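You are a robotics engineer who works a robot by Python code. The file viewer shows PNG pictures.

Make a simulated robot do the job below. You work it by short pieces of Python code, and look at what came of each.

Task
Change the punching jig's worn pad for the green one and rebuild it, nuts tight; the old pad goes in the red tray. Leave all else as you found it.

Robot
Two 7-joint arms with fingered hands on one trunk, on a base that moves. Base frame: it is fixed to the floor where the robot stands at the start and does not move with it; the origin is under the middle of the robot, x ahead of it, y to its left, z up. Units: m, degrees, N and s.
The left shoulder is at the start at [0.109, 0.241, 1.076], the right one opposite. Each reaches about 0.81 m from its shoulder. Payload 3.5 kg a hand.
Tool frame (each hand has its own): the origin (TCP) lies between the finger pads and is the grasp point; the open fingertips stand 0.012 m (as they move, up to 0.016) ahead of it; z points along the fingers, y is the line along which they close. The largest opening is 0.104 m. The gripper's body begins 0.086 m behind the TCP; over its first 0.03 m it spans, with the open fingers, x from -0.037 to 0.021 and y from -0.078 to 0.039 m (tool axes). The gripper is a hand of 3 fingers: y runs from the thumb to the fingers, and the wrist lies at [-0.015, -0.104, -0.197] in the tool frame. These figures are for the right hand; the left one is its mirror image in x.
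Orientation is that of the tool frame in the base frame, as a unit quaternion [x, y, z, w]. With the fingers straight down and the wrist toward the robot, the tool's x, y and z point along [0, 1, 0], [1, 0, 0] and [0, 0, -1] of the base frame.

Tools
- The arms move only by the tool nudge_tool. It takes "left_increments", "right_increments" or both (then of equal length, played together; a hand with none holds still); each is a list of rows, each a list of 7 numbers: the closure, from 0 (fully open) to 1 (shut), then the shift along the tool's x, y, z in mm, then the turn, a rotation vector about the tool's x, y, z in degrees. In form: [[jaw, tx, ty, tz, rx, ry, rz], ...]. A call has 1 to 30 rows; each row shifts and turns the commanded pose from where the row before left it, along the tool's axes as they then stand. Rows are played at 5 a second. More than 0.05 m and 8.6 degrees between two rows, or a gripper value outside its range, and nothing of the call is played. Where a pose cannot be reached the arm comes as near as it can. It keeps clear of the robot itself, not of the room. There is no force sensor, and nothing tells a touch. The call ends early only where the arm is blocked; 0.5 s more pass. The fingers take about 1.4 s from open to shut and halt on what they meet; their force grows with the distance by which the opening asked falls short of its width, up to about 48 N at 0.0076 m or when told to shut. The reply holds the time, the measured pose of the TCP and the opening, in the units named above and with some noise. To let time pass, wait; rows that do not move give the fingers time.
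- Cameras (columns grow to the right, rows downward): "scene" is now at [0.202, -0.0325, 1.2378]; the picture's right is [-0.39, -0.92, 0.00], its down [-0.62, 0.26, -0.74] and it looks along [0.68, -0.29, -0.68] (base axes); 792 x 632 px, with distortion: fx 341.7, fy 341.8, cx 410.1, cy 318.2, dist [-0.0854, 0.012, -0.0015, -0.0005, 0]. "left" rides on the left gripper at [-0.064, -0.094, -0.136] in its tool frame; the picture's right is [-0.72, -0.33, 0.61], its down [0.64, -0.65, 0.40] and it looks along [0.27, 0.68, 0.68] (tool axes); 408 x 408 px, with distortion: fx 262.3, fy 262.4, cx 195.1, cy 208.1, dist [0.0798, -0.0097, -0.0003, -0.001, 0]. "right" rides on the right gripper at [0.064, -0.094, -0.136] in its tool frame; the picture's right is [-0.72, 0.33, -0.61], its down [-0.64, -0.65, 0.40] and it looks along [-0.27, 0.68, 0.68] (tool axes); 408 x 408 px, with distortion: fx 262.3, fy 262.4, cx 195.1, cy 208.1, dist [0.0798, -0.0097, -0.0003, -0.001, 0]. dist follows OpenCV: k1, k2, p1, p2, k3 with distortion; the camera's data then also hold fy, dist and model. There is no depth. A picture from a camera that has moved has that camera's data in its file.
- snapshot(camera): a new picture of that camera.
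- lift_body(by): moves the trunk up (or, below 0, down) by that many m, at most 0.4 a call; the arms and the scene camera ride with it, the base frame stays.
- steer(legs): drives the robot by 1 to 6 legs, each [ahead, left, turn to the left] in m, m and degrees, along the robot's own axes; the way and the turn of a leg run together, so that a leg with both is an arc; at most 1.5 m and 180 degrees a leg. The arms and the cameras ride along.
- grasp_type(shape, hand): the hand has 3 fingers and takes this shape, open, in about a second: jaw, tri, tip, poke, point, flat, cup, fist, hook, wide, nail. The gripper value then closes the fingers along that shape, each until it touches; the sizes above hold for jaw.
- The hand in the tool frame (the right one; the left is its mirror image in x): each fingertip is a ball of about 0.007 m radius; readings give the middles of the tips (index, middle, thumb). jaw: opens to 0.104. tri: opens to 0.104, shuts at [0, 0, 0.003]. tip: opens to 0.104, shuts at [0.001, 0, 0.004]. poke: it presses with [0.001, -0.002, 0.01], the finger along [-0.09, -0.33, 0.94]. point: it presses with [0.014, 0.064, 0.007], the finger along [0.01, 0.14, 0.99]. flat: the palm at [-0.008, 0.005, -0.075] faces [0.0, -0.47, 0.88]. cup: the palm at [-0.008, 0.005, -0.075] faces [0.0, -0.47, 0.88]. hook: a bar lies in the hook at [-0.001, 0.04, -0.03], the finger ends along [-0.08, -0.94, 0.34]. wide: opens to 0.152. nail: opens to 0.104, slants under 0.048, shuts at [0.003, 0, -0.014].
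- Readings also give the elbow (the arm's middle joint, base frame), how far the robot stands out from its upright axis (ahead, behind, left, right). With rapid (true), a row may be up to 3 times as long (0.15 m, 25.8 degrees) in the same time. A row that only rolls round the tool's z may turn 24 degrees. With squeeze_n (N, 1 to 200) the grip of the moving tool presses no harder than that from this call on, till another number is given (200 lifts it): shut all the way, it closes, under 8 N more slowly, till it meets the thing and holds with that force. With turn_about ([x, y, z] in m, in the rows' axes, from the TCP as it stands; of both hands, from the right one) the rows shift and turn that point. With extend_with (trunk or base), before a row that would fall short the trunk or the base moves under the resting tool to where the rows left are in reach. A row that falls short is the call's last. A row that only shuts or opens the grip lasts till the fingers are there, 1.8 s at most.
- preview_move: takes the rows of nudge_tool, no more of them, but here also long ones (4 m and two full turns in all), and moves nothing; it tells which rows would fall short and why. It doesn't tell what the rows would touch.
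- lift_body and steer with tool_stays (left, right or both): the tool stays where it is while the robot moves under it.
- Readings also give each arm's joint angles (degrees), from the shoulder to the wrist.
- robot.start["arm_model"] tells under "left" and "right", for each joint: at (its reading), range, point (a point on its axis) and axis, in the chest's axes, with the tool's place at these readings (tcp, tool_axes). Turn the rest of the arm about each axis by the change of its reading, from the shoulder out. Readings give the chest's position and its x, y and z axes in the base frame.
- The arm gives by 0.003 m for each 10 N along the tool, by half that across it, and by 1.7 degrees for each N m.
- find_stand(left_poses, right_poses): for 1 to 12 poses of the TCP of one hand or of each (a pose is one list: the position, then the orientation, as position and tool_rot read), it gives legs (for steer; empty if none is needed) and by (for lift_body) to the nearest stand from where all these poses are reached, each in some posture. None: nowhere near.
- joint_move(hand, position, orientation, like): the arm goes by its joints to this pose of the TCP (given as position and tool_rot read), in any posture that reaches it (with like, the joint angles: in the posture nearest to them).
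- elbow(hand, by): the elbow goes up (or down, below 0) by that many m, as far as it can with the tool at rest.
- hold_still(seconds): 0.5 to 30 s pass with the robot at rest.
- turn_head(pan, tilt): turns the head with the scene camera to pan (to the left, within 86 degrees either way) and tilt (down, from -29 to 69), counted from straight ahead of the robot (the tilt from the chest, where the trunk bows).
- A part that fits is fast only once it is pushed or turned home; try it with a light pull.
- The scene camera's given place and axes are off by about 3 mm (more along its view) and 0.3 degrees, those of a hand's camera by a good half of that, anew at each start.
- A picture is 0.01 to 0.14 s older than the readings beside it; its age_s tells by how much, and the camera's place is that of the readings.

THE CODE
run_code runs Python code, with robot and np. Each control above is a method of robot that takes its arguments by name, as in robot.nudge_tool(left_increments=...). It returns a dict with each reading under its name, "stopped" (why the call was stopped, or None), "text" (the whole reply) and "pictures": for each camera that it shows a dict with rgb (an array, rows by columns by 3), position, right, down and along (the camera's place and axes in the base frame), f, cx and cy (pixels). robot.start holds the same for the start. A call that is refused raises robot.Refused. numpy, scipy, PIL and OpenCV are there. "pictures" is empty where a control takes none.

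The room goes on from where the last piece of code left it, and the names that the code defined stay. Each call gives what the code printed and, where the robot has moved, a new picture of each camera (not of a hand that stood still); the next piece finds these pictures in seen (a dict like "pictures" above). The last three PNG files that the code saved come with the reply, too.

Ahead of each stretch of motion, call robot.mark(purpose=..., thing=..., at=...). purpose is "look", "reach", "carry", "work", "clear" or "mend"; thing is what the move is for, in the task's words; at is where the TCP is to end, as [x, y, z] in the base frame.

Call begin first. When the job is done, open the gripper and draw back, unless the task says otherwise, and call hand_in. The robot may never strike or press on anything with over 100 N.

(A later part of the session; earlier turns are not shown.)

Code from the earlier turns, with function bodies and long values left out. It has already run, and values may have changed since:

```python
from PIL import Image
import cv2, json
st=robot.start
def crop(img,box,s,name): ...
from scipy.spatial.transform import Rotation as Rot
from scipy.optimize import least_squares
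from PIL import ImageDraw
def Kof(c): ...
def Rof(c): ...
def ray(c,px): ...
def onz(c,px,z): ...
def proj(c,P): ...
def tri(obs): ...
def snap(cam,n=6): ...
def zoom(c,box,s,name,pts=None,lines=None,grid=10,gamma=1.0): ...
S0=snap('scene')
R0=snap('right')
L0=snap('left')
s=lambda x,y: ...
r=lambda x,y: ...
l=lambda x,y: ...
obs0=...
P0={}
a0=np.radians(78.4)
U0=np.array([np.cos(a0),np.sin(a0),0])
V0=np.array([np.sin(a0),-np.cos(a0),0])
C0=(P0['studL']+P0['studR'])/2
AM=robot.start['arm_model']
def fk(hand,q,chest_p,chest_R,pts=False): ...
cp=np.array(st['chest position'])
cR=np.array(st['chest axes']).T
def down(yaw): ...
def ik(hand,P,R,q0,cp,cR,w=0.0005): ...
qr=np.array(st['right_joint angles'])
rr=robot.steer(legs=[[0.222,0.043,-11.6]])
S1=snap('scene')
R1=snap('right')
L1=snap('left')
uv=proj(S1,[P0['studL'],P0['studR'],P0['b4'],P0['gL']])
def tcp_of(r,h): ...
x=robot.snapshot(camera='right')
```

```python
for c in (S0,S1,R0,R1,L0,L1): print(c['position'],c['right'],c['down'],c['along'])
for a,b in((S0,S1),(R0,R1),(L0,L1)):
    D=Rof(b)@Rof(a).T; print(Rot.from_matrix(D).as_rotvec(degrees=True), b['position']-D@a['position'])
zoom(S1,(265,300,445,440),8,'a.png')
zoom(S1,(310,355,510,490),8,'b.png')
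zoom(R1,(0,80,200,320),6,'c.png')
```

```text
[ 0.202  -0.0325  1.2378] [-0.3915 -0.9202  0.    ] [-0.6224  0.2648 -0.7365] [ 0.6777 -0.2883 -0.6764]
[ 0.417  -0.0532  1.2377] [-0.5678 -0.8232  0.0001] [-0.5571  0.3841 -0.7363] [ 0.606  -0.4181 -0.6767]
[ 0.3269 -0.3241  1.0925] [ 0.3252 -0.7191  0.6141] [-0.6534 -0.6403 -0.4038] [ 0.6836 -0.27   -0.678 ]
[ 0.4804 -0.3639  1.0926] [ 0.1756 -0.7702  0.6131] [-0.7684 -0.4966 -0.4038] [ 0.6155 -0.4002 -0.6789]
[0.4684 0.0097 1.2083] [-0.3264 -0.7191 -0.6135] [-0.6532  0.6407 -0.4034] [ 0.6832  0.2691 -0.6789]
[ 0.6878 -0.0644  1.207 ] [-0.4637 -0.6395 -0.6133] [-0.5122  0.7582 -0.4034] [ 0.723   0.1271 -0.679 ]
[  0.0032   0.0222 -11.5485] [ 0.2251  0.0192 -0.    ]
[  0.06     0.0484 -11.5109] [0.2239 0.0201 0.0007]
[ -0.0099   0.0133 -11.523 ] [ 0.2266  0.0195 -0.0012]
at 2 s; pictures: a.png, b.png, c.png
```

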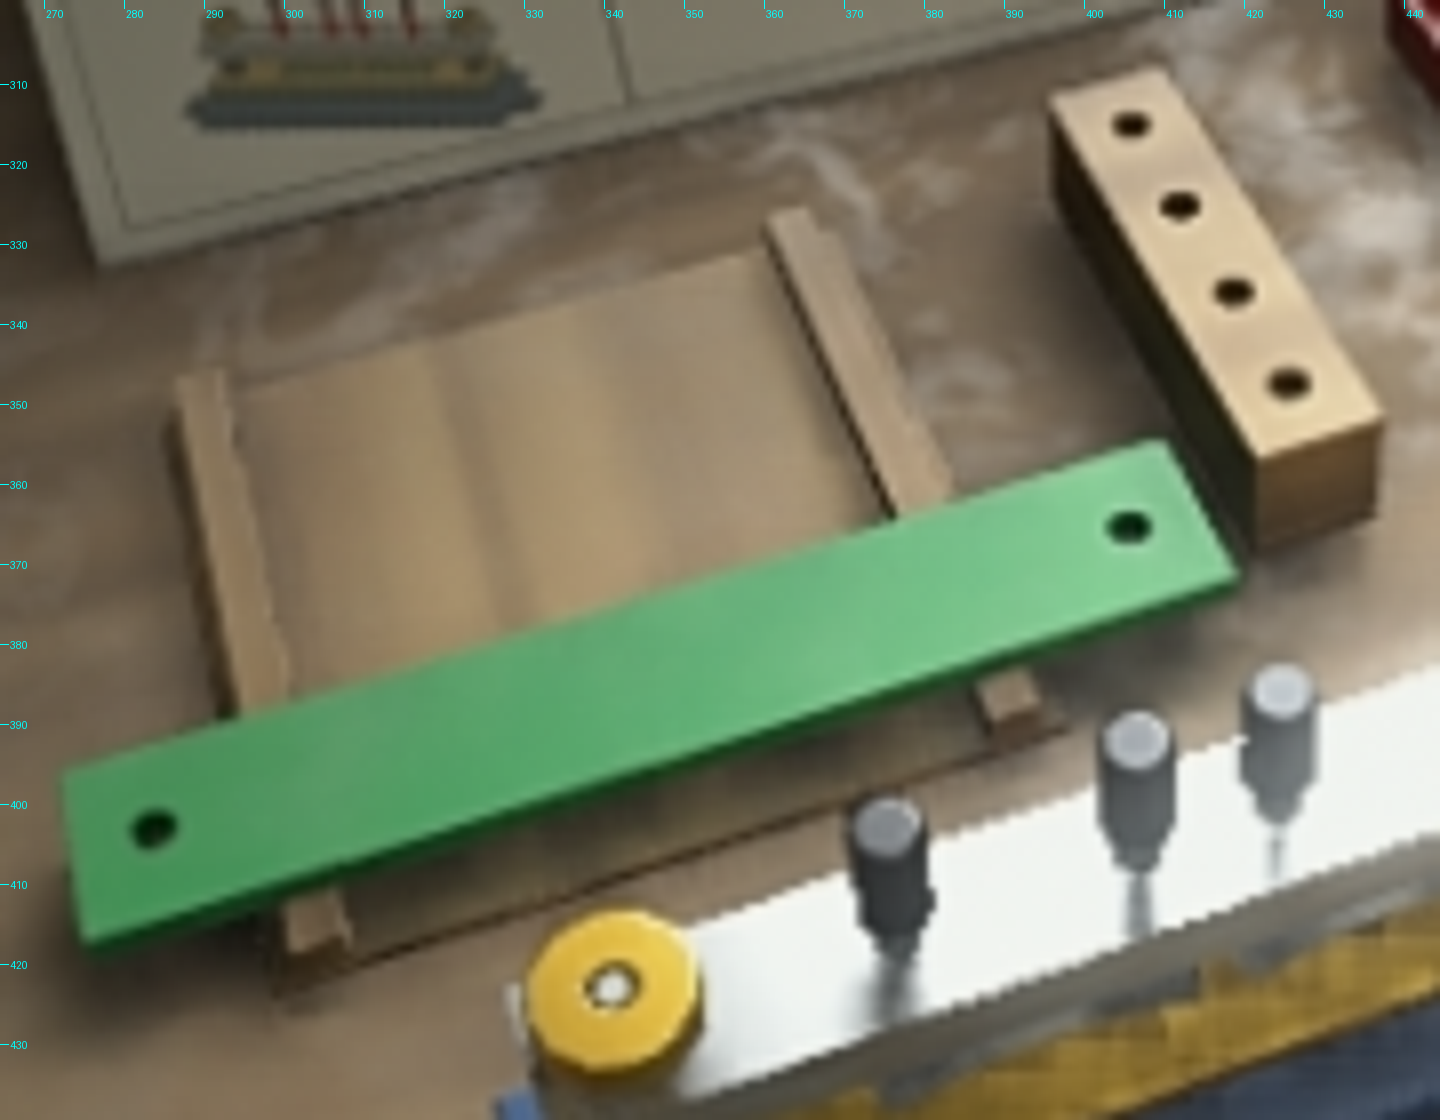

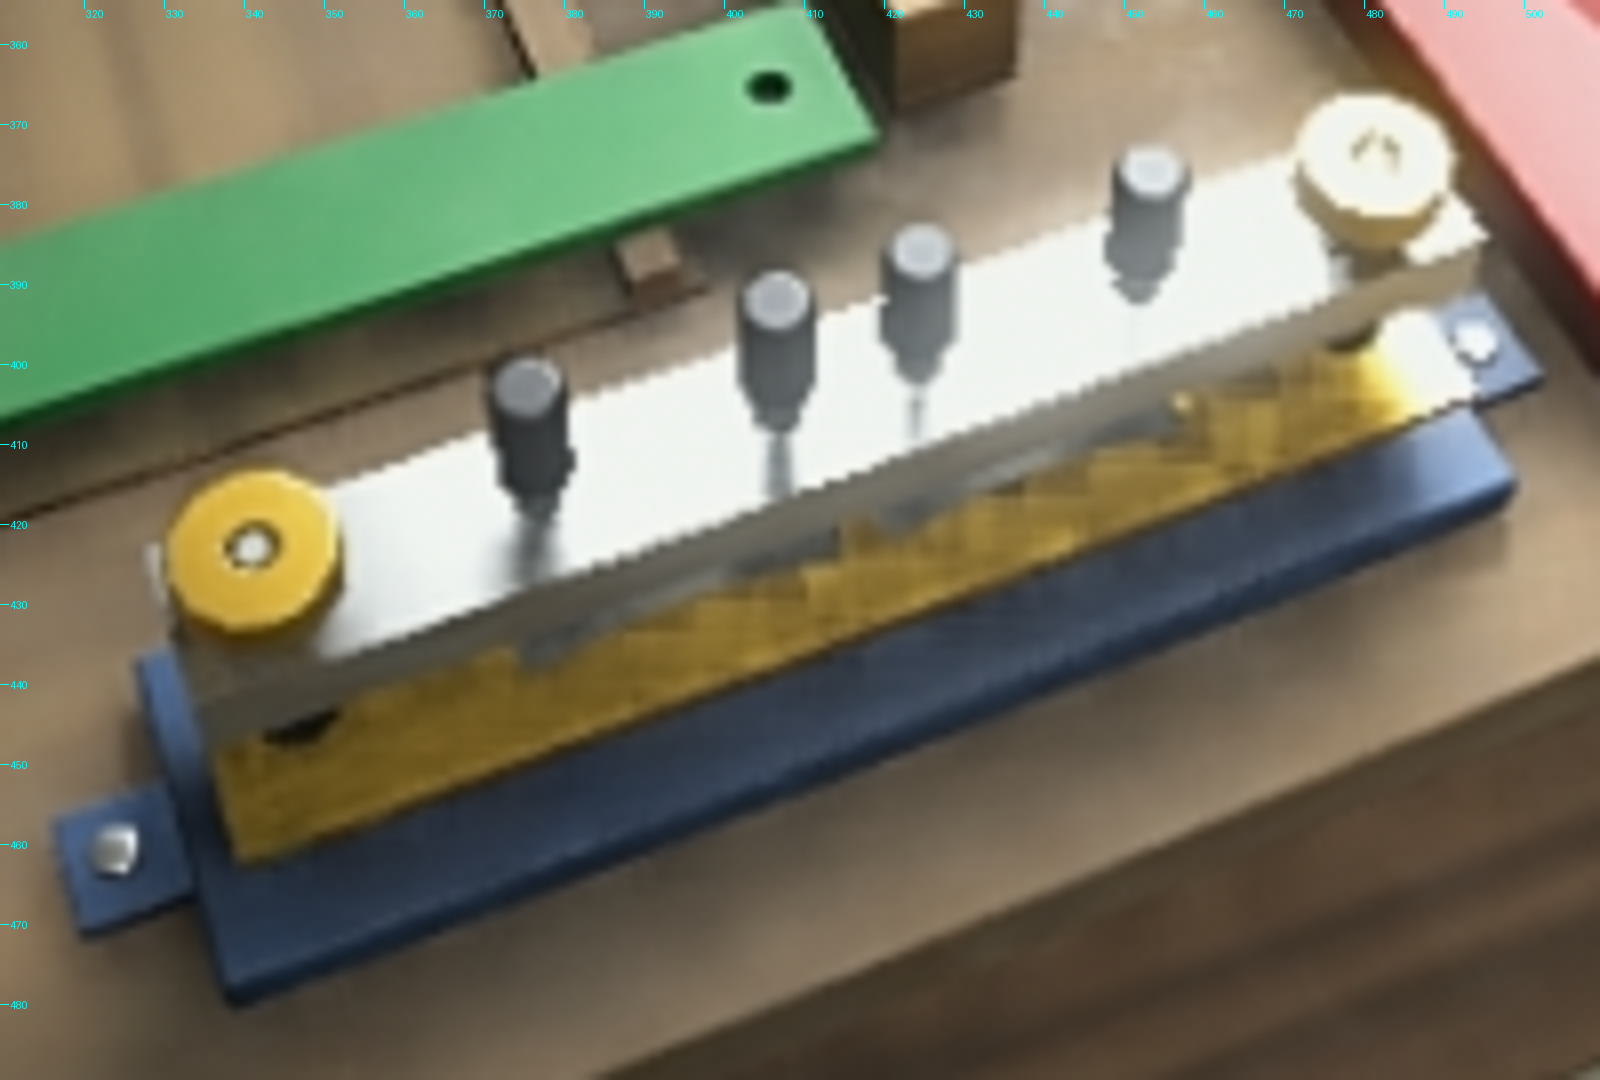

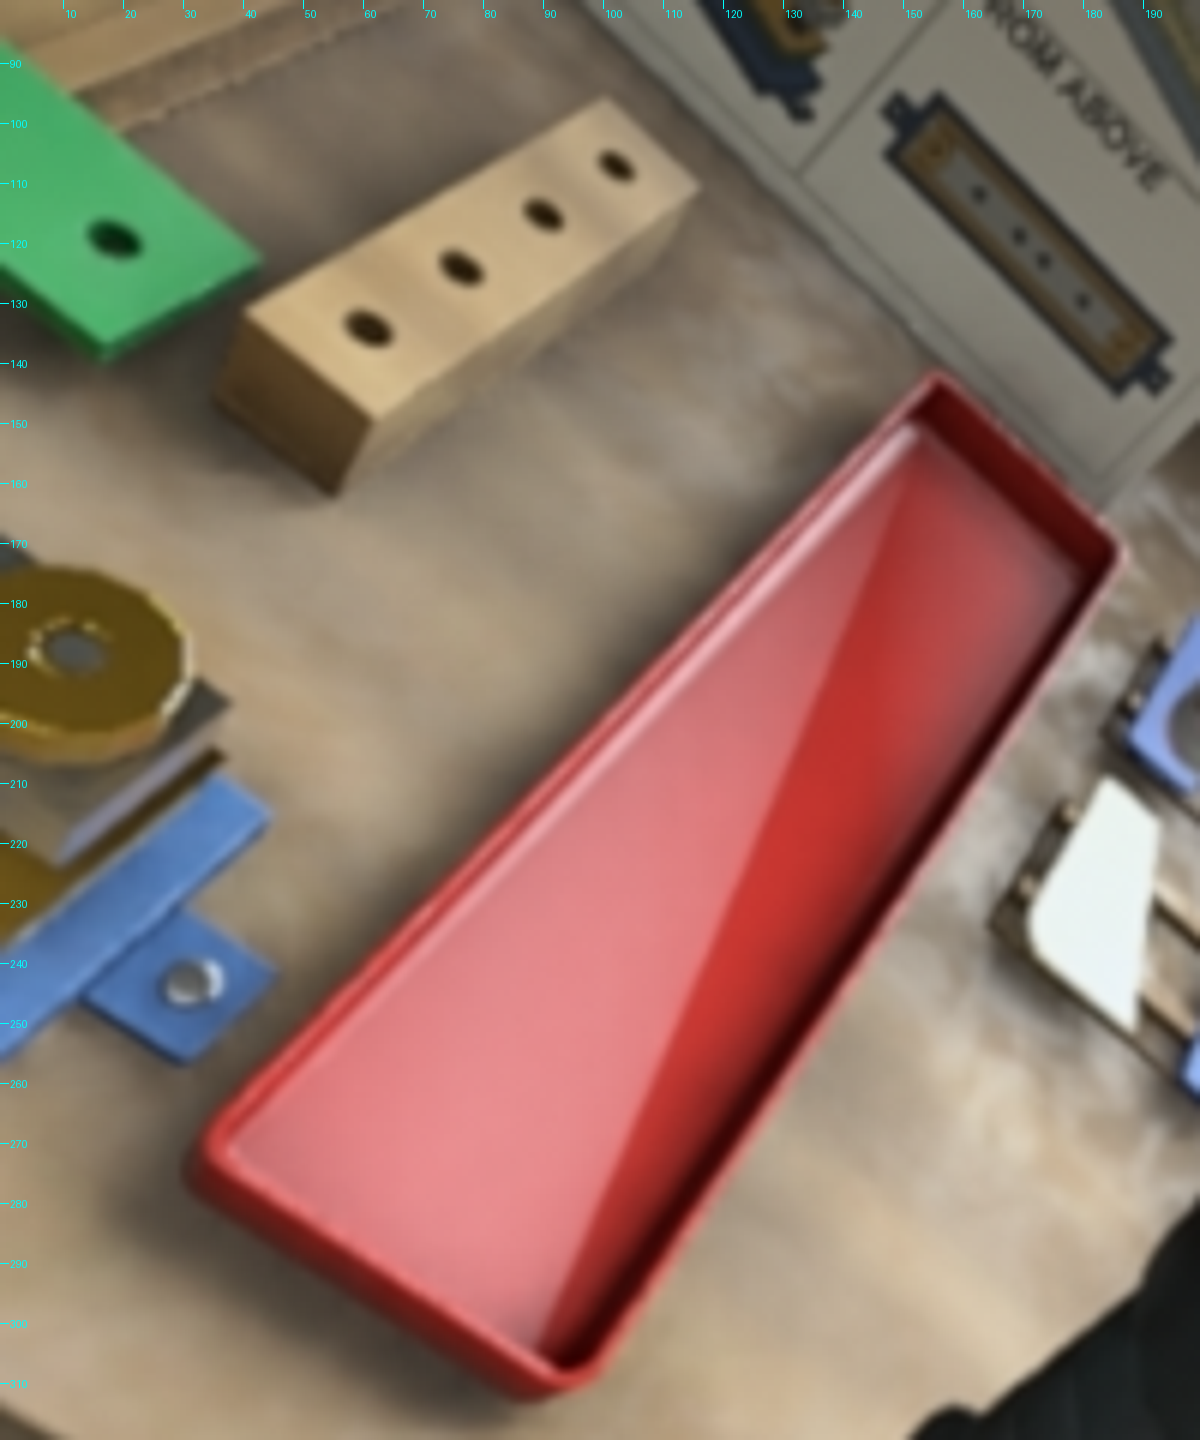

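```python
RJ=np.array([V0,U0,[0,0,1.]]).T   # bench axes in base frame (X ahead, Y left)
toJ=lambda p:(np.array(p)-C0)@RJ
toB=lambda p:C0+RJ@np.array(p)
def camJ(c,name):
    d=dict(c); d['position']=toJ(c['position'])
    for k in('right','down','along'): d[k]=np.array(c[k])@RJ
    d['name']=name; return d
PIC={'S0':camJ(S0,'scene'),'S1':camJ(S1,'scene'),'R0':camJ(R0,'right'),'R1':camJ(R1,'right'),'L0':camJ(L0,'left'),'L1':camJ(L1,'left')}
OBS=[]
nm={id(S0):'S0',id(R0):'R0',id(L0):'L0'}
for k,o in obs0.items():
    sg=0.25 if (k[0] in 'pb' and len(k)==2) or k in('studL','studR','gL','gR') else 0.7
    for c,px in o: OBS.append((k,nm[id(c)],np.array(px),sg))
def add(pic,box,s,d,sg=0.25):
    for k,(x,y) in d.items(): OBS.append((k,pic,np.array([box[0]+x/s-.5,box[1]+y/s-.5]),sg))
add('S1',(265,300),8,dict(gL=(154,829),gR=(1129,527),b1=(1289,383),b2=(1234,292),b3=(1180,206),b4=(1131,125),studL=(612,987),p1=(888,827),p2=(1137,740),p3=(1281,691)))
add('S1',(265,300),8,dict(gc_nl=(82,944),gc_fl=(61,773),gc_fr=(1163,437),gc_nr=(1240,574),blk_nl=(1257,457),blk_nr=(1385,417),blk_fl=(1048,95),blk_fr=(1160,66),railL_f=(200,372),railR_f=(786,211)),0.7)
add('S1',(310,355),8,dict(p4=(1152,169),studR=(1376,153)))
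add('S1',(310,355),8,dict(scrL=(115,848),scrR=(1475,340),y_nl=(237,864),base_nl=(232,990),base_nr=(1517,480),bar_nr=(1484,236)),0.7)
add('R1',(0,80),6,dict(gR=(115,239),b1=(369,329),b2=(461,268),b3=(543,215),b4=(617,165),studR=(73,650)))
add('R1',(0,80),6,dict(gc_fr=(263,260),gc_nr=(106,345),blk_nl=(245,311),blk_nr=(374,419),blk_fl=(604,96),blk_fr=(701,186),scrR=(192,982),tray_fl=(938,372),tray_nl=(205,1145),tray_nr=(578,1388)),0.7)
def blob(c,uv,rad=5,dark=True):
    g=c['rgb'].astype(float).sum(2); u,v=uv
    for it in range(3):
        yy,xx=np.mgrid[int(round(v))-rad-2:int(round(v))+rad+3,int(round(u))-rad-2:int(round(u))+rad+3]
        p=g[yy,xx]; d=np.hypot(xx-u,yy-v); bg=np.median(p[(d>rad)&(d<rad+2)])
        w=(bg-p) if dark else (p-bg); w=w*(d<=rad); w=np.clip(w/w.max(),0.25,0.75)-0.25
        u,v=(w*xx).sum()/w.sum(),(w*yy).sum()/w.sum()
    return np.array([u,v])
OBS.append(('gL','L1',blob(L1,(353,297),6),0.25))
MOUNT={k:np.zeros(6) for k in('scene','right','left')}
def corr(c,extra=None,m=None):
    m=MOUNT[c['name']] if m is None else m
    if extra is not None: m=m+extra
    R=Rof(c); d=dict(c); d['position']=c['position']+R@m[:3]; R2=R@Rot.from_rotvec(m[3:]).as_matrix()
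    d['right'],d['down'],d['along']=R2.T; return d
PT={k:toJ(p) for k,p in P0.items()}; PX={}
def BA(verbose=True):
    keys=sorted({o[0] for o in OBS}); pics=sorted({o[1] for o in OBS}); cams=['scene','right','left']
    for k in keys:
        if k not in PT: PT[k]=tri([(corr(PIC[o[1]]),o[2]) for o in OBS if o[0]==k])[0]
    x0=np.r_[np.concatenate([MOUNT[c] for c in cams]),np.concatenate([PX.get(p,np.zeros(6)) for p in pics]),np.concatenate([PT[k] for k in keys])]
    ki={k:i for i,k in enumerate(keys)}; by={p:[o for o in OBS if o[1]==p] for p in pics}
    und={p:np.array([cv2.undistortPointsIter(np.array([[o[2]]],float),Kof(PIC[p]),np.array(PIC[p]['dist']),None,None,(3,50,1e-9))[0,0] for o in by[p]]) for p in pics}
    sm=np.array([[.002,.002,.003]+[.004]*3,[.0012,.0012,.0018]+[.0025]*3,[.0012,.0012,.0018]+[.0025]*3]);sp=np.array([.0005]*3+[.0008]*3)
    def f(x):
        M=x[:18].reshape(3,6);E=x[18:18+6*len(pics)].reshape(-1,6);X=x[18+6*len(pics):].reshape(-1,3)
        res=[(M/sm).ravel(),(E/sp).ravel()]
        for i,p in enumerate(pics):
            c=corr(PIC[p],E[i],M[cams.index(PIC[p]['name'])]);R=np.array([c['right'],c['down'],c['along']]).T
            Q=(X[[ki[o[0]] for o in by[p]]]-c['position'])@R
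            res.append(((Q[:,:2]/Q[:,2:]-und[p])*c['f']/np.array([o[3] for o in by[p]])[:,None]).ravel())
        return np.concatenate(res)
    s_=least_squares(f,x0,x_scale=1e-3,loss='soft_l1',f_scale=2.0);x=s_.x
    for i,c in enumerate(cams): MOUNT[c]=x[6*i:6*i+6]
    for i,p in enumerate(pics): PX[p]=x[18+6*i:24+6*i]
    X=x[18+6*len(pics):].reshape(-1,3)
    cov=np.linalg.pinv(s_.jac.T@s_.jac);sd=np.sqrt(np.diag(cov))[18+6*len(pics):].reshape(-1,3)
    for k in keys: PT[k]=X[ki[k]]
    if verbose:
        print('rms',np.sqrt(np.mean(s_.fun**2)))
        for c in cams: print(c,(MOUNT[c][:3]*1e3).round(2),np.degrees(MOUNT[c][3:]).round(2))
        for k in keys:
            if verbose is True or k in verbose: print(k,(PT[k]*1e3).round(1),(sd[ki[k]]*1e3).round(1))
BA()
```

```text
rms 0.44742045764405536
scene [0.61 2.38 0.86] [0.33 0.15 0.33]
right [ 0.9  -1.16  0.57] [-0.02 -0.11  0.03]
left [ 0.17  0.55 -0.63] [-0.06  0.02  0.01]
b1 [123.3 -77.8 775.2] [1.7 1.2 2. ]
b2 [155.  -78.1 775.5] [1.8 1.2 2. ]
b3 [187.2 -78.4 775.4] [1.9 1.2 2.1]
b4 [219.5 -78.8 775.4] [2.1 1.2 2.1]
bar_nl [-16.  124.6 813.7] [1.6 1.4 2. ]
bar_nr [ -21.  -124.9  814.9] [2.  1.3 2.4]
base_nl [-37.  133.2 752.2] [2.2 1.4 3.9]
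base_nr [ -40.4 -132.8  753.2] [2.  1.4 2.8]
blk_fl [236.8 -63.3 775.5] [3.1 1.4 2.8]
blk_fr [237.4 -95.  774.9] [3.3 1.4 2.9]
blk_nl [105.9 -61.4 775.2] [2.1 1.3 2.4]
blk_nr [105.3 -92.8 774.5] [2.2 1.3 2.5]
gL [114.4 184.1 760.7] [1.6 1.4 2. ]
gR [109.7 -31.9 760.9] [1.6 1.2 1.9]
gc_fl [135.9 200.5 760.3] [5.  1.8 5.5]
gc_fr [130.4 -49.5 761.5] [2.3 1.3 2.5]
gc_nl [ 92.1 201.4 760.1] [4.2 1.7 5.1]
gc_nr [ 87.2 -48.8 760.6] [2.  1.3 2.4]
p1 [ -2.   57.5 848. ] [1.3 1.2 1.6]
p2 [ -2.4  12.6 848.1] [1.3 1.1 1.6]
p3 [ -2.9 -14.4 848.1] [1.3 1.1 1.6]
p4 [ -3.6 -59.4 848.7] [1.4 1.1 1.6]
railL_f [249.3 155.6 752.6] [3.2 1.7 2.9]
railL_n [ 84.3 158.2 748.1] [4.5 1.6 5.4]
railR_f [245.6   6.6 753.8] [3.2 1.5 2.9]
scrL [  0.4 145.8 744.2] [2.7 1.5 4.3]
scrR [  -4.5 -147.9  745.2] [1.7 1.2 2.6]
studL [ -1.5 107.3 830.1] [1.3 1.2 1.7]
studR [  -4.4 -108.8  830. ] [1.3 1.1 1.7]
tab_c [-67.5 233.8 733.9] [2.5 1.8 4.4]
tray_fl [ 264.5 -174.4  762. ] [5.6 1.6 4.4]
tray_nl [ -32.1 -170.3  761.6] [1.7 1.2 2.8]
tray_nr [ -33.7 -250.2  763.5] [1.9 1.6 3.3]
y_nl [-26.  124.6 773.1] [2.4 1.4 4.1]
y_nr [ -30.7 -124.8  775.6] [3.1 1.4 3.8]
at 2 s; pictures: none, as the robot has not moved
```

```python
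def poseJ(r,h):
    p,R=tcp_of(r,h); return toJ(p),RJ.T@R
def chestJ(r):
    M=np.array(r['chest axes']).T;u,s_,vt=np.linalg.svd(M); return toJ(r['chest position']),RJ.T@(u@vt)
CAMT={'left':(np.array([-0.0637,-0.0936,-0.1362]),np.array([[-0.719,-0.3265,0.6134],[0.6406,-0.6533,0.4033],[0.2691,0.683,0.679]]).T),
      'right':(np.array([0.064,-0.0934,-0.1358]),np.array([[-0.7185,0.326,-0.6143],[-0.6414,-0.6523,0.4038],[-0.2691,0.6842,0.678]]).T)}
def vcam(h,P,R):
    c=dict(PIC['L0' if h=='left' else 'R0']);c['position']=P+R@CAMT[h][0];M=R@CAMT[h][1];c['right'],c['down'],c['along']=M.T;return corr(c)
cpJ,cRJ=chestJ(rr);print(cpJ,poseJ(rr,'left'),poseJ(rr,'right'))
ql=np.array(rr['left_joint angles'])
ims=[]
for (P,yaw,tilt,roll) in [((0.06,0.265,0.83),-75,20,0),((0.06,0.265,0.82),-65,25,-15),((0.05,0.26,0.81),-70,25,15)]:
    R=down(yaw)@Rot.from_euler('xy',[-tilt,roll],degrees=True).as_matrix()
    q,e=ik('left',np.array(P),R,ql,cpJ,cRJ); c=vcam('left',np.array(P),R)
    print(q.round(),round(e,4),c['position'],R[:,2],fk('left',q,cpJ,cRJ,True)[2][3])
    ims.append(zoom(c,(0,0,408,408),1,None,pts=list(PT.values()),lines=[[PT['studL'],PT['studR']],[PT['b1'],PT['b4']],[PT['gL'],PT['gR']],[PT['studL'],PT['studL']-[0,0,.08]]],grid=0))
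Image.fromarray(np.hstack([np.array(i) for i in ims])).save('a.png')
```

```text
[-0.3698  0.15    1.0806] (array([0.1042, 0.2233, 1.0715]), array([[-0.0027,  1.    , -0.0013],
       [ 1.    ,  0.0027, -0.0016],
       [-0.0015, -0.0013, -1.    ]])) (array([-0.0388, -0.2388,  0.9561]), array([[ 0.0001,  1.    ,  0.    ],
       [ 1.    , -0.0001,  0.    ],
       [ 0.    ,  0.    , -1.    ]]))
[ 53.  43. -38. 106.  91. -61. -38.] 0.0 [-0.0365  0.3793  0.9258] [ 0.0885 -0.3304 -0.9397] [-0.1892  0.5853  0.9088]
[ 43.  39. -28. 103.  91. -60. -29.] 0.0 [-0.0366  0.378   0.9172] [-0.034  -0.4822 -0.8754] [-0.2114  0.5711  0.8761]
[ 46.  52. -44. 118.  77. -38. -37.] 0.0 [-0.0771  0.3661  0.8743] [ 0.365  -0.3169 -0.8754] [-0.2283  0.6154  0.9134]
at 2 s; pictures: a.png
```

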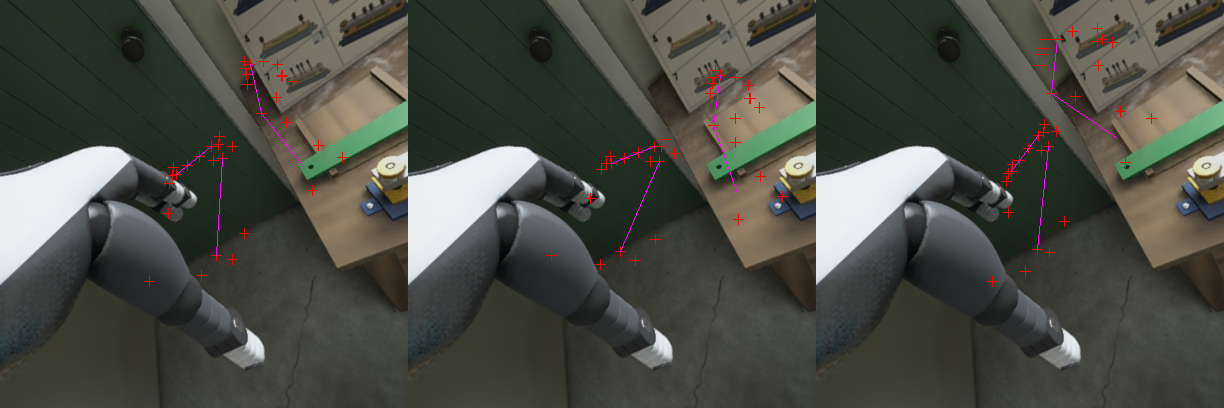

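```python
from scipy.spatial.transform import Slerp
print('room corner',toJ(onz(S0,(85,413),0)),toJ(onz(S0,(0,575),0)))
CMD={}
for h,c in(('left','L1'),('right','R1')):
    p,R=poseJ(rr,h); p2,R2=fk(h,rr[h+'_joint angles'],*chestJ(rr)); p3=PIC[c]['position']-R@CAMT[h][0]
    CMD[h]=[(p+p2+p3)/3,down(0.0),0.0]
LAST=rr; LOG=[]
def dense(start,wps):
    # wps: dicts p,R,jaw,v (mm/row on the way to it), r (corner radius, m)
    W=[dict(p=start[0],R=start[1],jaw=start[2],r=0)]
    for w in wps:
        w=dict(w); 
        for k in('p','R','jaw'): w.setdefault(k,W[-1][k])
        w['p']=np.array(w['p'],float); w.setdefault('v',40); w.setdefault('r',0.02); W.append(w)
    n=len(W)-1
    rv=[Rot.from_matrix(W[i]['R'].T@W[i+1]['R']).as_rotvec() for i in range(n)]
    L=[max(np.linalg.norm(W[i+1]['p']-W[i]['p']),np.degrees(np.linalg.norm(rv[i]))*0.005,1e-5) for i in range(n)]
    S=np.r_[0,np.cumsum(L)]; ss=np.linspace(0,S[-1],max(int(S[-1]/0.0004),20))
    rad=[0]+[min(W[i]['r'],L[i-1]*(1 if i==1 else .5),L[i]*(1 if i==n-1 else .5)) for i in range(1,n)]+[0]
    def ramp(x,r): return max(x,0) if (r==0 or abs(x)>=r) else (x+r)**2/(4*r)
    out=[]
    for s_ in ss:
        fr=[(ramp(s_-S[i],rad[i])-ramp(s_-S[i+1],rad[i+1]))/L[i] for i in range(n)]
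        p=W[0]['p']+sum(fr[i]*(W[i+1]['p']-W[i]['p']) for i in range(n)); R=W[0]['R']
        for i in range(n):
            if fr[i]>0: R=R@Rot.from_rotvec(rv[i]*fr[i]).as_matrix()
        j=W[0]['jaw']+sum(fr[i]*(W[i+1]['jaw']-W[i]['jaw']) for i in range(n))
        i=min(np.searchsorted(S,s_,'right')-1,n-1); out.append((p,R,j,W[i+1]['v']))
    return ss,out
def plan(h,wps,acc=14,nrows=None):
    ss,D=dense(CMD[h],wps); ds=(ss[1]-ss[0])*1e3; v=np.array([d[3] for d in D],float); v[0]=v[-1]=0.5
    for i in range(1,len(v)): v[i]=min(v[i],np.sqrt(v[i-1]**2+2*acc*ds))
    for i in range(len(v)-2,-1,-1): v[i]=min(v[i],np.sqrt(v[i+1]**2+2*acc*ds))
    T=np.r_[0,np.cumsum(ds/((v[1:]+v[:-1])/2))]; N=nrows or max(int(np.ceil(T[-1])),1)
    idx=[int(round(np.interp(T[-1]*(k+1)/N,T,np.arange(len(T))))) for k in range(N)]
    return [D[i][:3] for i in idx]
def rows_of(h,poses):
    p,R,_=CMD[h]; rows=[]
    for P,RR,j in poses:
        rows.append([float(np.clip(j,0,1))]+[float(x) for x in R.T@(P-p)*1e3]+[float(x) for x in Rot.from_matrix(R.T@RR).as_rotvec(degrees=True)]); p,R=P,RR
    return rows
def yaw_of(R): return np.degrees(np.arctan2(R[1,1],R[0,1]))
def report(h,r):
    p,R=poseJ(r,h); e=(p-CMD[h][0])*1e3; a=Rot.from_matrix(R@CMD[h][1].T).as_rotvec(degrees=True)
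    print(h,'t',r['t'],'cmd',(CMD[h][0]*1e3).round(1),'yaw',round(yaw_of(CMD[h][1]),1),'err',e.round(1),a.round(2),'open',r[h+'_opening'],'q',r[h+'_joint angles'],'stopped',r['stopped'])
def play(pr=None,pl=None,quiet=False,**kw):
    global LAST
    N=len(pr or pl)
    for i in range(0,N,30):
        a={}
        if pr: a['right_increments']=rows_of('right',pr[i:i+30])
        if pl: a['left_increments']=rows_of('left',pl[i:i+30])
        r=robot.nudge_tool(**a,**kw); LAST=r
        for h,pp in(('right',pr),('left',pl)):
            if pp:
                CMD[h]=list(pp[i:i+30][-1]); LOG.append((h,CMD[h],{k:v for k,v in r.items() if k!='pictures'}))
                if not quiet or r['stopped']: report(h,r)
        if r['stopped']: print(r['text']); raise RuntimeError('stopped: '+str(r['stopped']))
    return r
def go(wps,h='right',acc=14,**kw):
    pp=plan(h,wps,acc); return play(pp,None,**kw) if h=='right' else play(None,pp,**kw)
def mark(purpose,thing,p): robot.mark(purpose=purpose,thing=thing,at=[round(float(x),4) for x in toB(p)])
def shot(cam,name=None,n=5):
    c=camJ(snap(cam,n),cam)
    if name: PIC[name]=c
    return corr(c)
PL=np.array([0.045,0.255,0.815]); RL=down(-70)@Rot.from_euler('xy',[-25,15],degrees=True).as_matrix()
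pl=plan('left',[dict(p=(0.06,0.28,0.93),R=down(-50)@Rot.from_euler('xy',[-15,8],degrees=True).as_matrix(),jaw=0.7,r=0.08),dict(p=PL,R=RL,jaw=0.92)])
print(len(pl)); print(robot.preview_move(left_increments=rows_of('left',pl))['text'])
pr=plan('right',[dict(p=(-0.004,-0.057,0.915),R=down(0),jaw=0.68)])
print(len(pr)); print(robot.preview_move(right_increments=rows_of('right',pr))['text'])
```

```text
room corner [0.5258 1.3464 0.    ] [-0.0855  1.3503  0.    ]
13
every row is in reach
left fingertips at the last pose, as now bent (base frame): [[0.737, -0.034, 0.834], [0.753, -0.033, 0.838], [0.739, 0.074, 0.789]]
8
every row is in reach
right fingertips at the last pose, as now bent (base frame): [[0.688, -0.28, 0.912], [0.685, -0.297, 0.911], [0.572, -0.263, 0.913]]
at 2 s; pictures: scene
```

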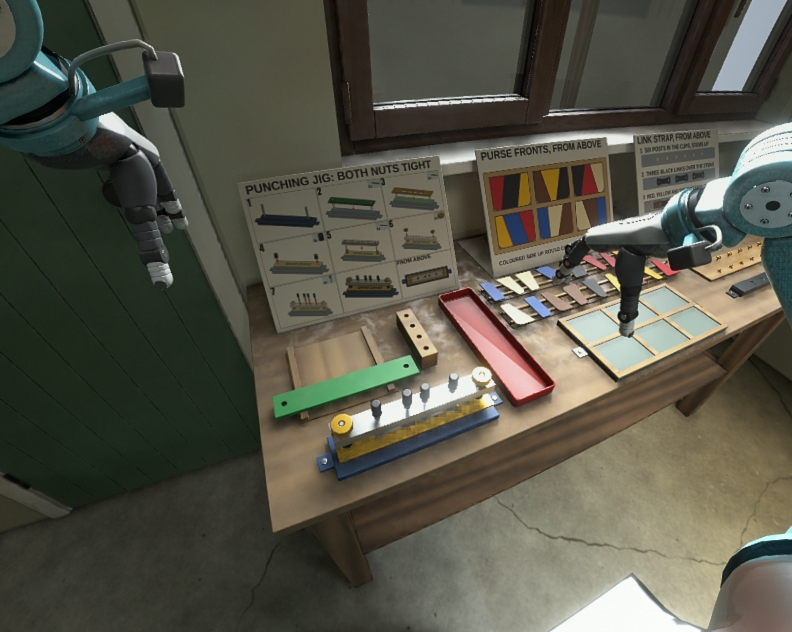

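```python
mark("reach","punch of the punching jig",(-0.004,-0.057,0.885))
pr=plan('right',[dict(p=(-0.004,-0.057,0.93),R=down(0),jaw=0.6,r=0.04),dict(p=(-0.004,-0.057,0.885),jaw=0.7)],nrows=len(pl))
r=play(pr,pl); print(r['text'])
S2=shot('scene','S2');R2=shot('right','R2');L2=shot('left','L2')
pts=list(PT.values())
zoom(R2,(0,0,408,408),3,'a.png',pts=pts,grid=20)
zoom(L2,(150,0,408,280),5,'b.png',pts=pts,grid=20)
```

```text
right t 5.6 cmd [ -4. -57. 885.] yaw 0.0 err [ 0.6 -0.1  0.3] [ 0.    0.   -0.01] open 0.0318 q [68.7, 53.9, -48.9, 142.3, 48.4, -102.1, 68.7] stopped None
left t 5.6 cmd [ 45. 255. 815.] yaw -76.9 err [-0.9 -0.9  1.4] [ 0.1  -0.2   0.21] open 0.0077 q [61.5, 58.5, -65.0, 120.5, 74.4, -26.8, -27.3] stopped None
t: 5.6
left_position: [0.7395, 0.0206, 0.8164]
left_tool_rot: [0.967, 0.044, 0.145, 0.204]
left_opening: 0.0077
left_shape: jaw
left_fingertips: [[-0.0058, 0.0106, 0.0046], [0.0105, 0.0115, 0.0034], [0.0002, -0.0122, 0.0027]]
left_joint angles: [61.5, 58.5, -65.0, 120.5, 74.4, -26.8, -27.3]
left_elbow: [0.5659, 0.4438, 0.9645]
right_position: [0.6304, -0.2747, 0.8853]
right_tool_rot: [0.775, 0.632, 0.0, 0.0]
right_opening: 0.0318
right_shape: jaw
right_fingertips: [[0.0059, 0.0227, 0.0041], [-0.0111, 0.0232, 0.0039], [-0.0005, -0.0232, 0.0032]]
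right_joint angles: [68.7, 53.9, -48.9, 142.3, 48.4, -102.1, 68.7]
right_elbow: [0.4033, -0.4999, 0.9761]
left joints allow a turn about the tool's z of: [250.0, 0.0]
right joints allow a turn about the tool's z of: [90.0, -240.0]
trunk travel left (down, up): [-0.175, 0.579]
robot x, y, heading: [0.2266, 0.0181, -11.6]
stands out: [0.529, 0.24, 0.555, 0.544]
chest position: [0.3126, 0.0013, 1.0818]
chest axes: [[0.949, -0.1942, -0.2482], [0.2005, 0.9797, 0.0], [0.2431, -0.0498, 0.9687]]
head pan, tilt: [-23.0, 42.6]
at 6 s; pictures: scene, right, left, a.png, b.png
```

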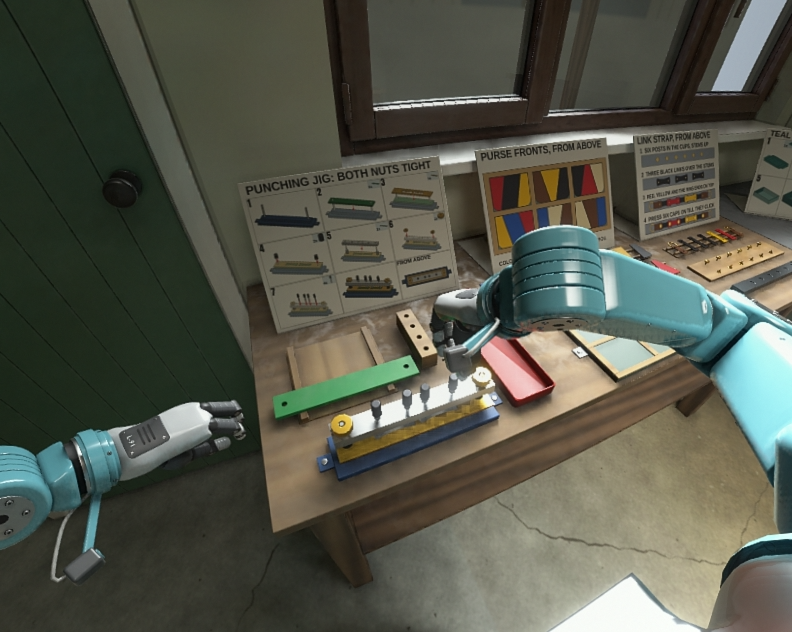

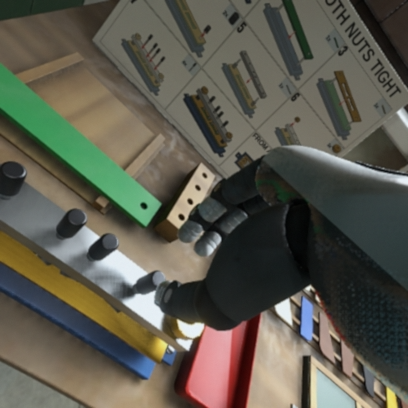

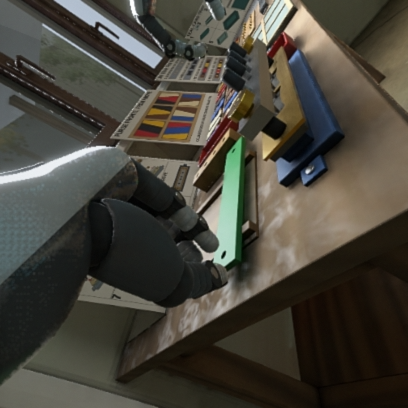

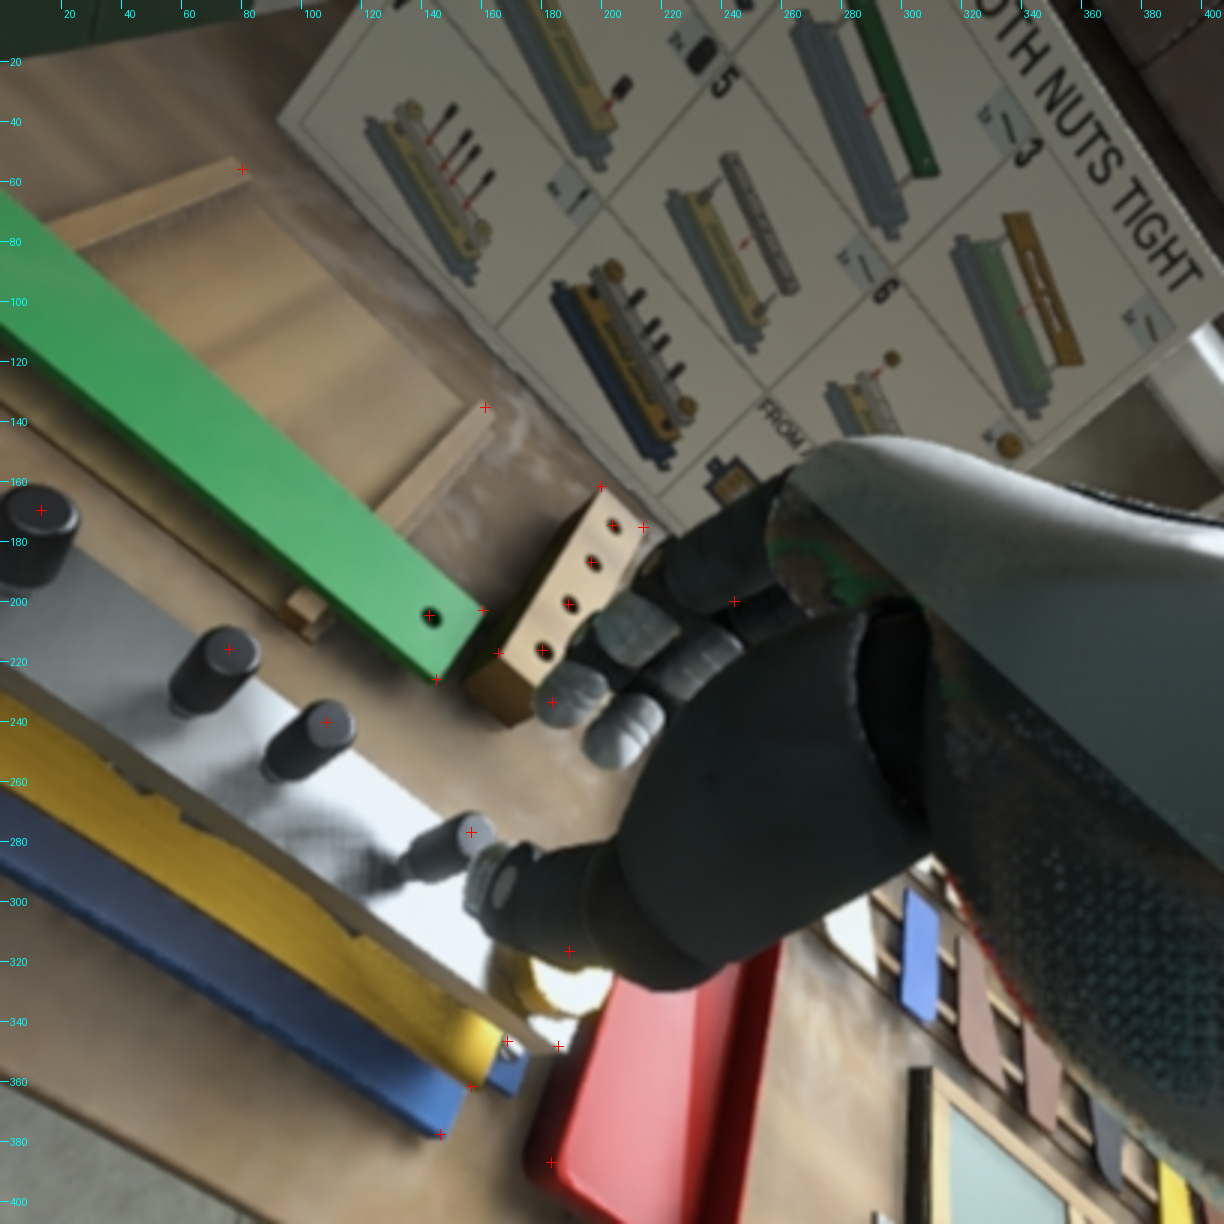

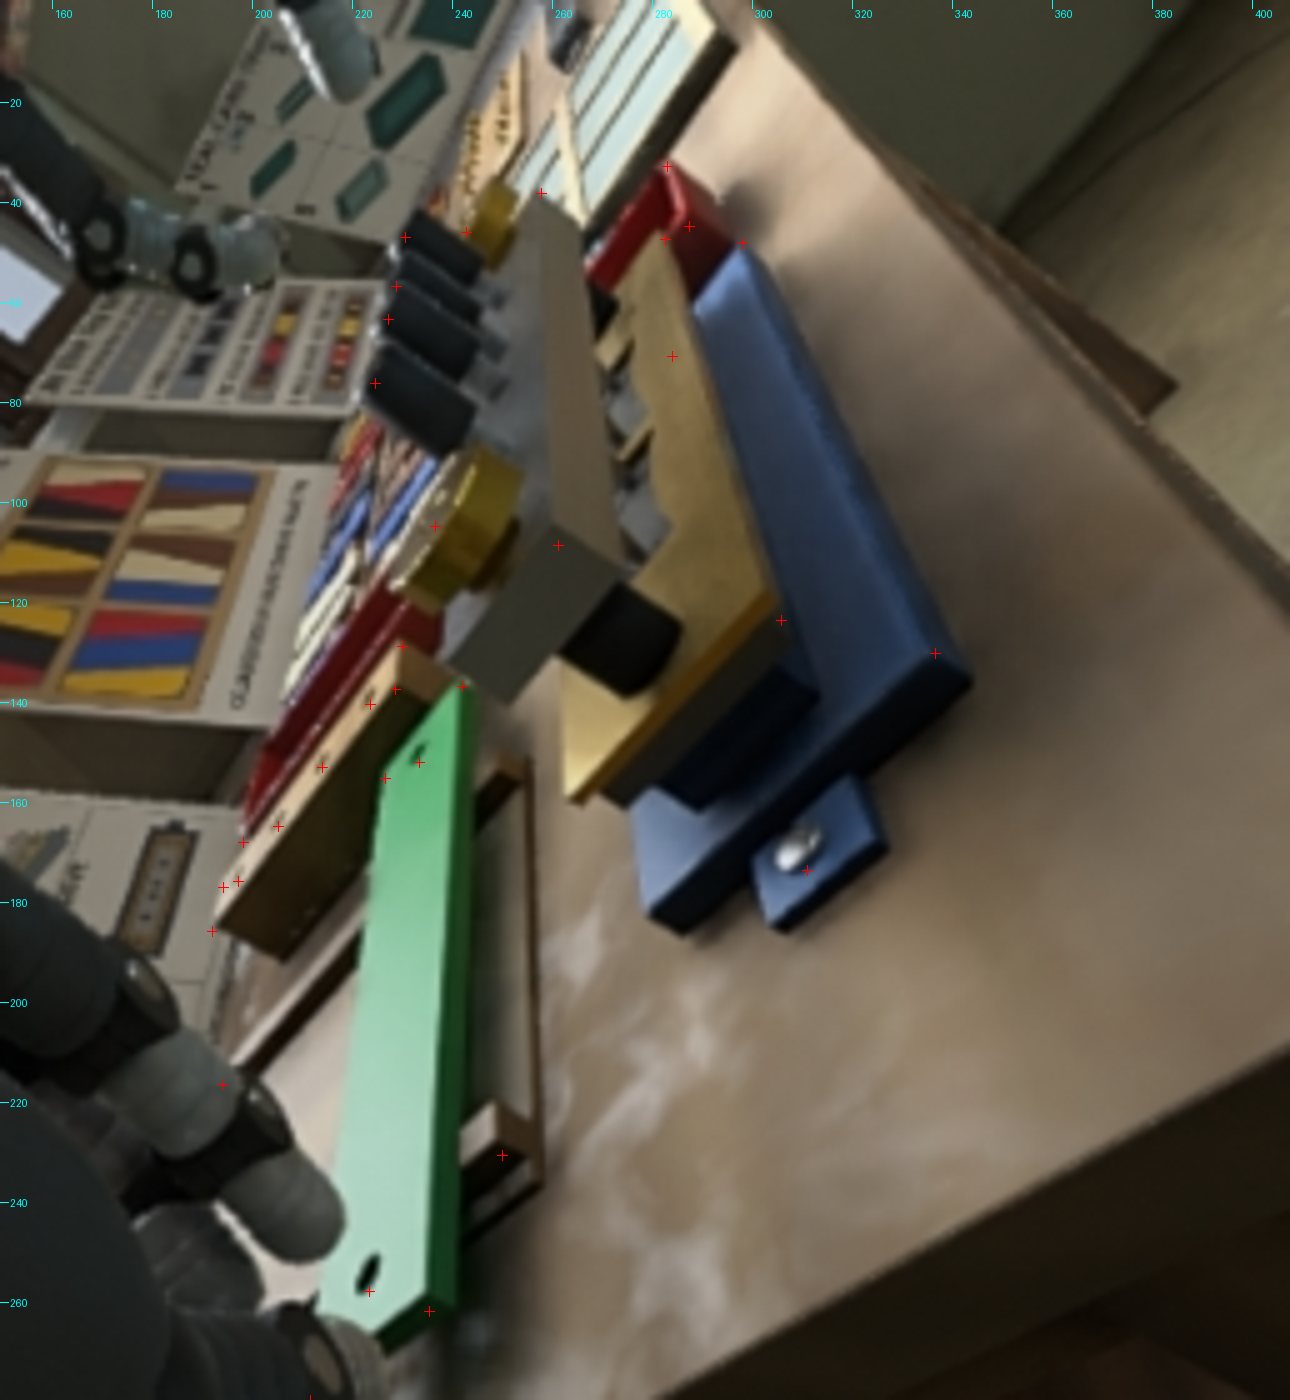

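```python
old=PIC['L2']; oldR=PIC['R2']
S2=shot('scene','S2');R2=shot('right','R2');L2=shot('left','L2')
print(old['position'],PIC['L2']['position'],oldR['position'],PIC['R2']['position'],np.abs(old['rgb'].astype(float)-L2['rgb']).mean())
VIEWS={}
def view(c,P,half,size=700,pts=None,lines=None,gamma=1.0,tag=None,asp=1.0):
    P=np.array(P,float);a=P-c['position'];D=np.linalg.norm(a);a/=D;rt=np.cross(a,[0,0,1.]);rt/=np.linalg.norm(rt);dn=np.cross(a,rt)
    W=size;H=int(size*asp);f=size/2/half*D
    def toP(x,y): return c['position']+a*D+np.multiply.outer((np.asarray(x)-W/2)/f*D,rt)+np.multiply.outer((np.asarray(y)-H/2)/f*D,dn)
    yy,xx=np.mgrid[0:H,0:W];uv=projf(c,toP(xx.ravel()+.5,yy.ravel()+.5)).reshape(H,W,2).astype(np.float32)
    img=cv2.remap(c['rgb'],uv[...,0],uv[...,1],cv2.INTER_CUBIC)
    if gamma!=1: img=(255*(img/255.)**gamma).astype(np.uint8)
    def fw(Q):
        Q=np.atleast_2d(Q)-c['position'];z=Q@a;return np.c_[W/2+f*(Q@rt)/z,H/2+f*(Q@dn)/z]
    im=Image.fromarray(img);draw(im,fw,pts,lines)
    if tag: VIEWS[tag]=(c,lambda x,y:projf(c,toP(x,y))[0]); ImageDraw.Draw(im).text((4,4),tag,fill='yellow')
    return im
def projf(c,P):
    Q=(np.atleast_2d(P)-c['position'])@np.array([c['right'],c['down'],c['along']]).T;x=Q[:,0]/Q[:,2];y=Q[:,1]/Q[:,2];k1,k2,p1,p2,k3=c['dist'];r2=x*x+y*y;k=1+k1*r2+k2*r2*r2
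    return np.c_[c['f']*(x*k+2*p1*x*y+p2*(r2+2*x*x))+c['cx'],c['fy']*(y*k+p1*(r2+2*y*y)+2*p2*x*y)+c['cy']]
def draw(im,fw,pts,lines):
    d=ImageDraw.Draw(im)
    if lines is not None:
        for L in lines: d.line([tuple(x) for x in fw(np.array(L))],fill='magenta')
    if pts is not None and len(pts):
        for x,y in fw(np.array(pts)): d.line([x-5,y,x+5,y],fill='red'); d.line([x,y-5,x,y+5],fill='red')
def ortho(c,P,half,size=700,pts=None,lines=None,gamma=1.0,tag=None,asp=1.0,grid=0.005):
    P=np.array(P,float);W=size;H=int(size*asp);k=2*half/W
    toP=lambda x,y:P+np.multiply.outer(-(np.asarray(y)-H/2)*k,[1,0,0])+np.multiply.outer(-(np.asarray(x)-W/2)*k,[0,1,0])
    yy,xx=np.mgrid[0:H,0:W];uv=projf(c,toP(xx.ravel()+.5,yy.ravel()+.5)).reshape(H,W,2).astype(np.float32)
    img=cv2.remap(c['rgb'],uv[...,0],uv[...,1],cv2.INTER_CUBIC)
    if gamma!=1: img=(255*(img/255.)**gamma).astype(np.uint8)
    def fw(Q):
        Q=np.atleast_2d(Q);o=c['position'];Q=o+(Q-o)*((P[2]-o[2])/(Q[:,2]-o[2]))[:,None];return np.c_[W/2-(Q[:,1]-P[1])/k,H/2-(Q[:,0]-P[0])/k]
    im=Image.fromarray(img);draw(im,fw,pts,lines);d=ImageDraw.Draw(im)
    for u in np.arange(np.ceil((P[1]-half)/grid),(P[1]+half)/grid)*grid:
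        x=W/2-(u-P[1])/k;d.line([x,H-8,x,H],fill='cyan');d.text((x+2,H-18),'%d'%round(u*1e3),fill='cyan')
    for v in np.arange(np.ceil((P[0]-half*asp)/grid),(P[0]+half*asp)/grid)*grid:
        y=H/2-(v-P[0])/k;d.line([0,y,8,y],fill='cyan');d.text((10,y-5),'%d'%round(v*1e3),fill='cyan')
    if tag: VIEWS[tag]=(c,lambda x,y:projf(c,toP(x,y))[0]); d.text((40,4),tag,fill='yellow')
    return im
def tile(ims,name,cols=None):
    cols=cols or len(ims);w=max(i.width for i in ims);h=max(i.height for i in ims);T=Image.new('RGB',(w*cols,h*(-(-len(ims)//cols))))
    for k,i in enumerate(ims): T.paste(i,(w*(k%cols),h*(k//cols)))
    T.save(name)
def circ(P,r,R=np.eye(3),n=40):
    t=np.linspace(0,2*np.pi,n+1);return np.array(P)+r*np.c_[np.cos(t),np.sin(t),0*t]@R.T
def pick(tag,pic,d,sg=0.3):
    for k,(x,y) in d.items(): OBS.append((k,pic,VIEWS[tag][1](x,y),sg))
view(L2,(0.02,0.07,0.80),0.11,1400,tag='L',asp=0.75,gamma=0.7).save('a.png')
view(R2,(0.0,-0.01,0.83),0.085,1400,tag='R',asp=0.75,gamma=0.7).save('b.png')
for k in('gR','b1','b2','b3','b4'):
    uv=blob(R2,projf(R2,PT[k])[0],4 if k in('gR','b1') else 3); print(k,uv-projf(R2,PT[k])[0]); OBS.append((k,'R2',uv,0.2))
```

```text
[-0.0849  0.3595  0.8811] [-0.0849  0.3595  0.8811] [-0.0975  0.0063  1.0216] [-0.0975  0.0063  1.0216] 3.7486763904908367
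gR [0.7413 0.6022]
b1 [0.6524 0.4515]
b2 [0.5604 0.1274]
b3 [0.6333 0.1451]
b4 [0.5824 0.3188]
at 6 s; pictures: a.png, b.png
```

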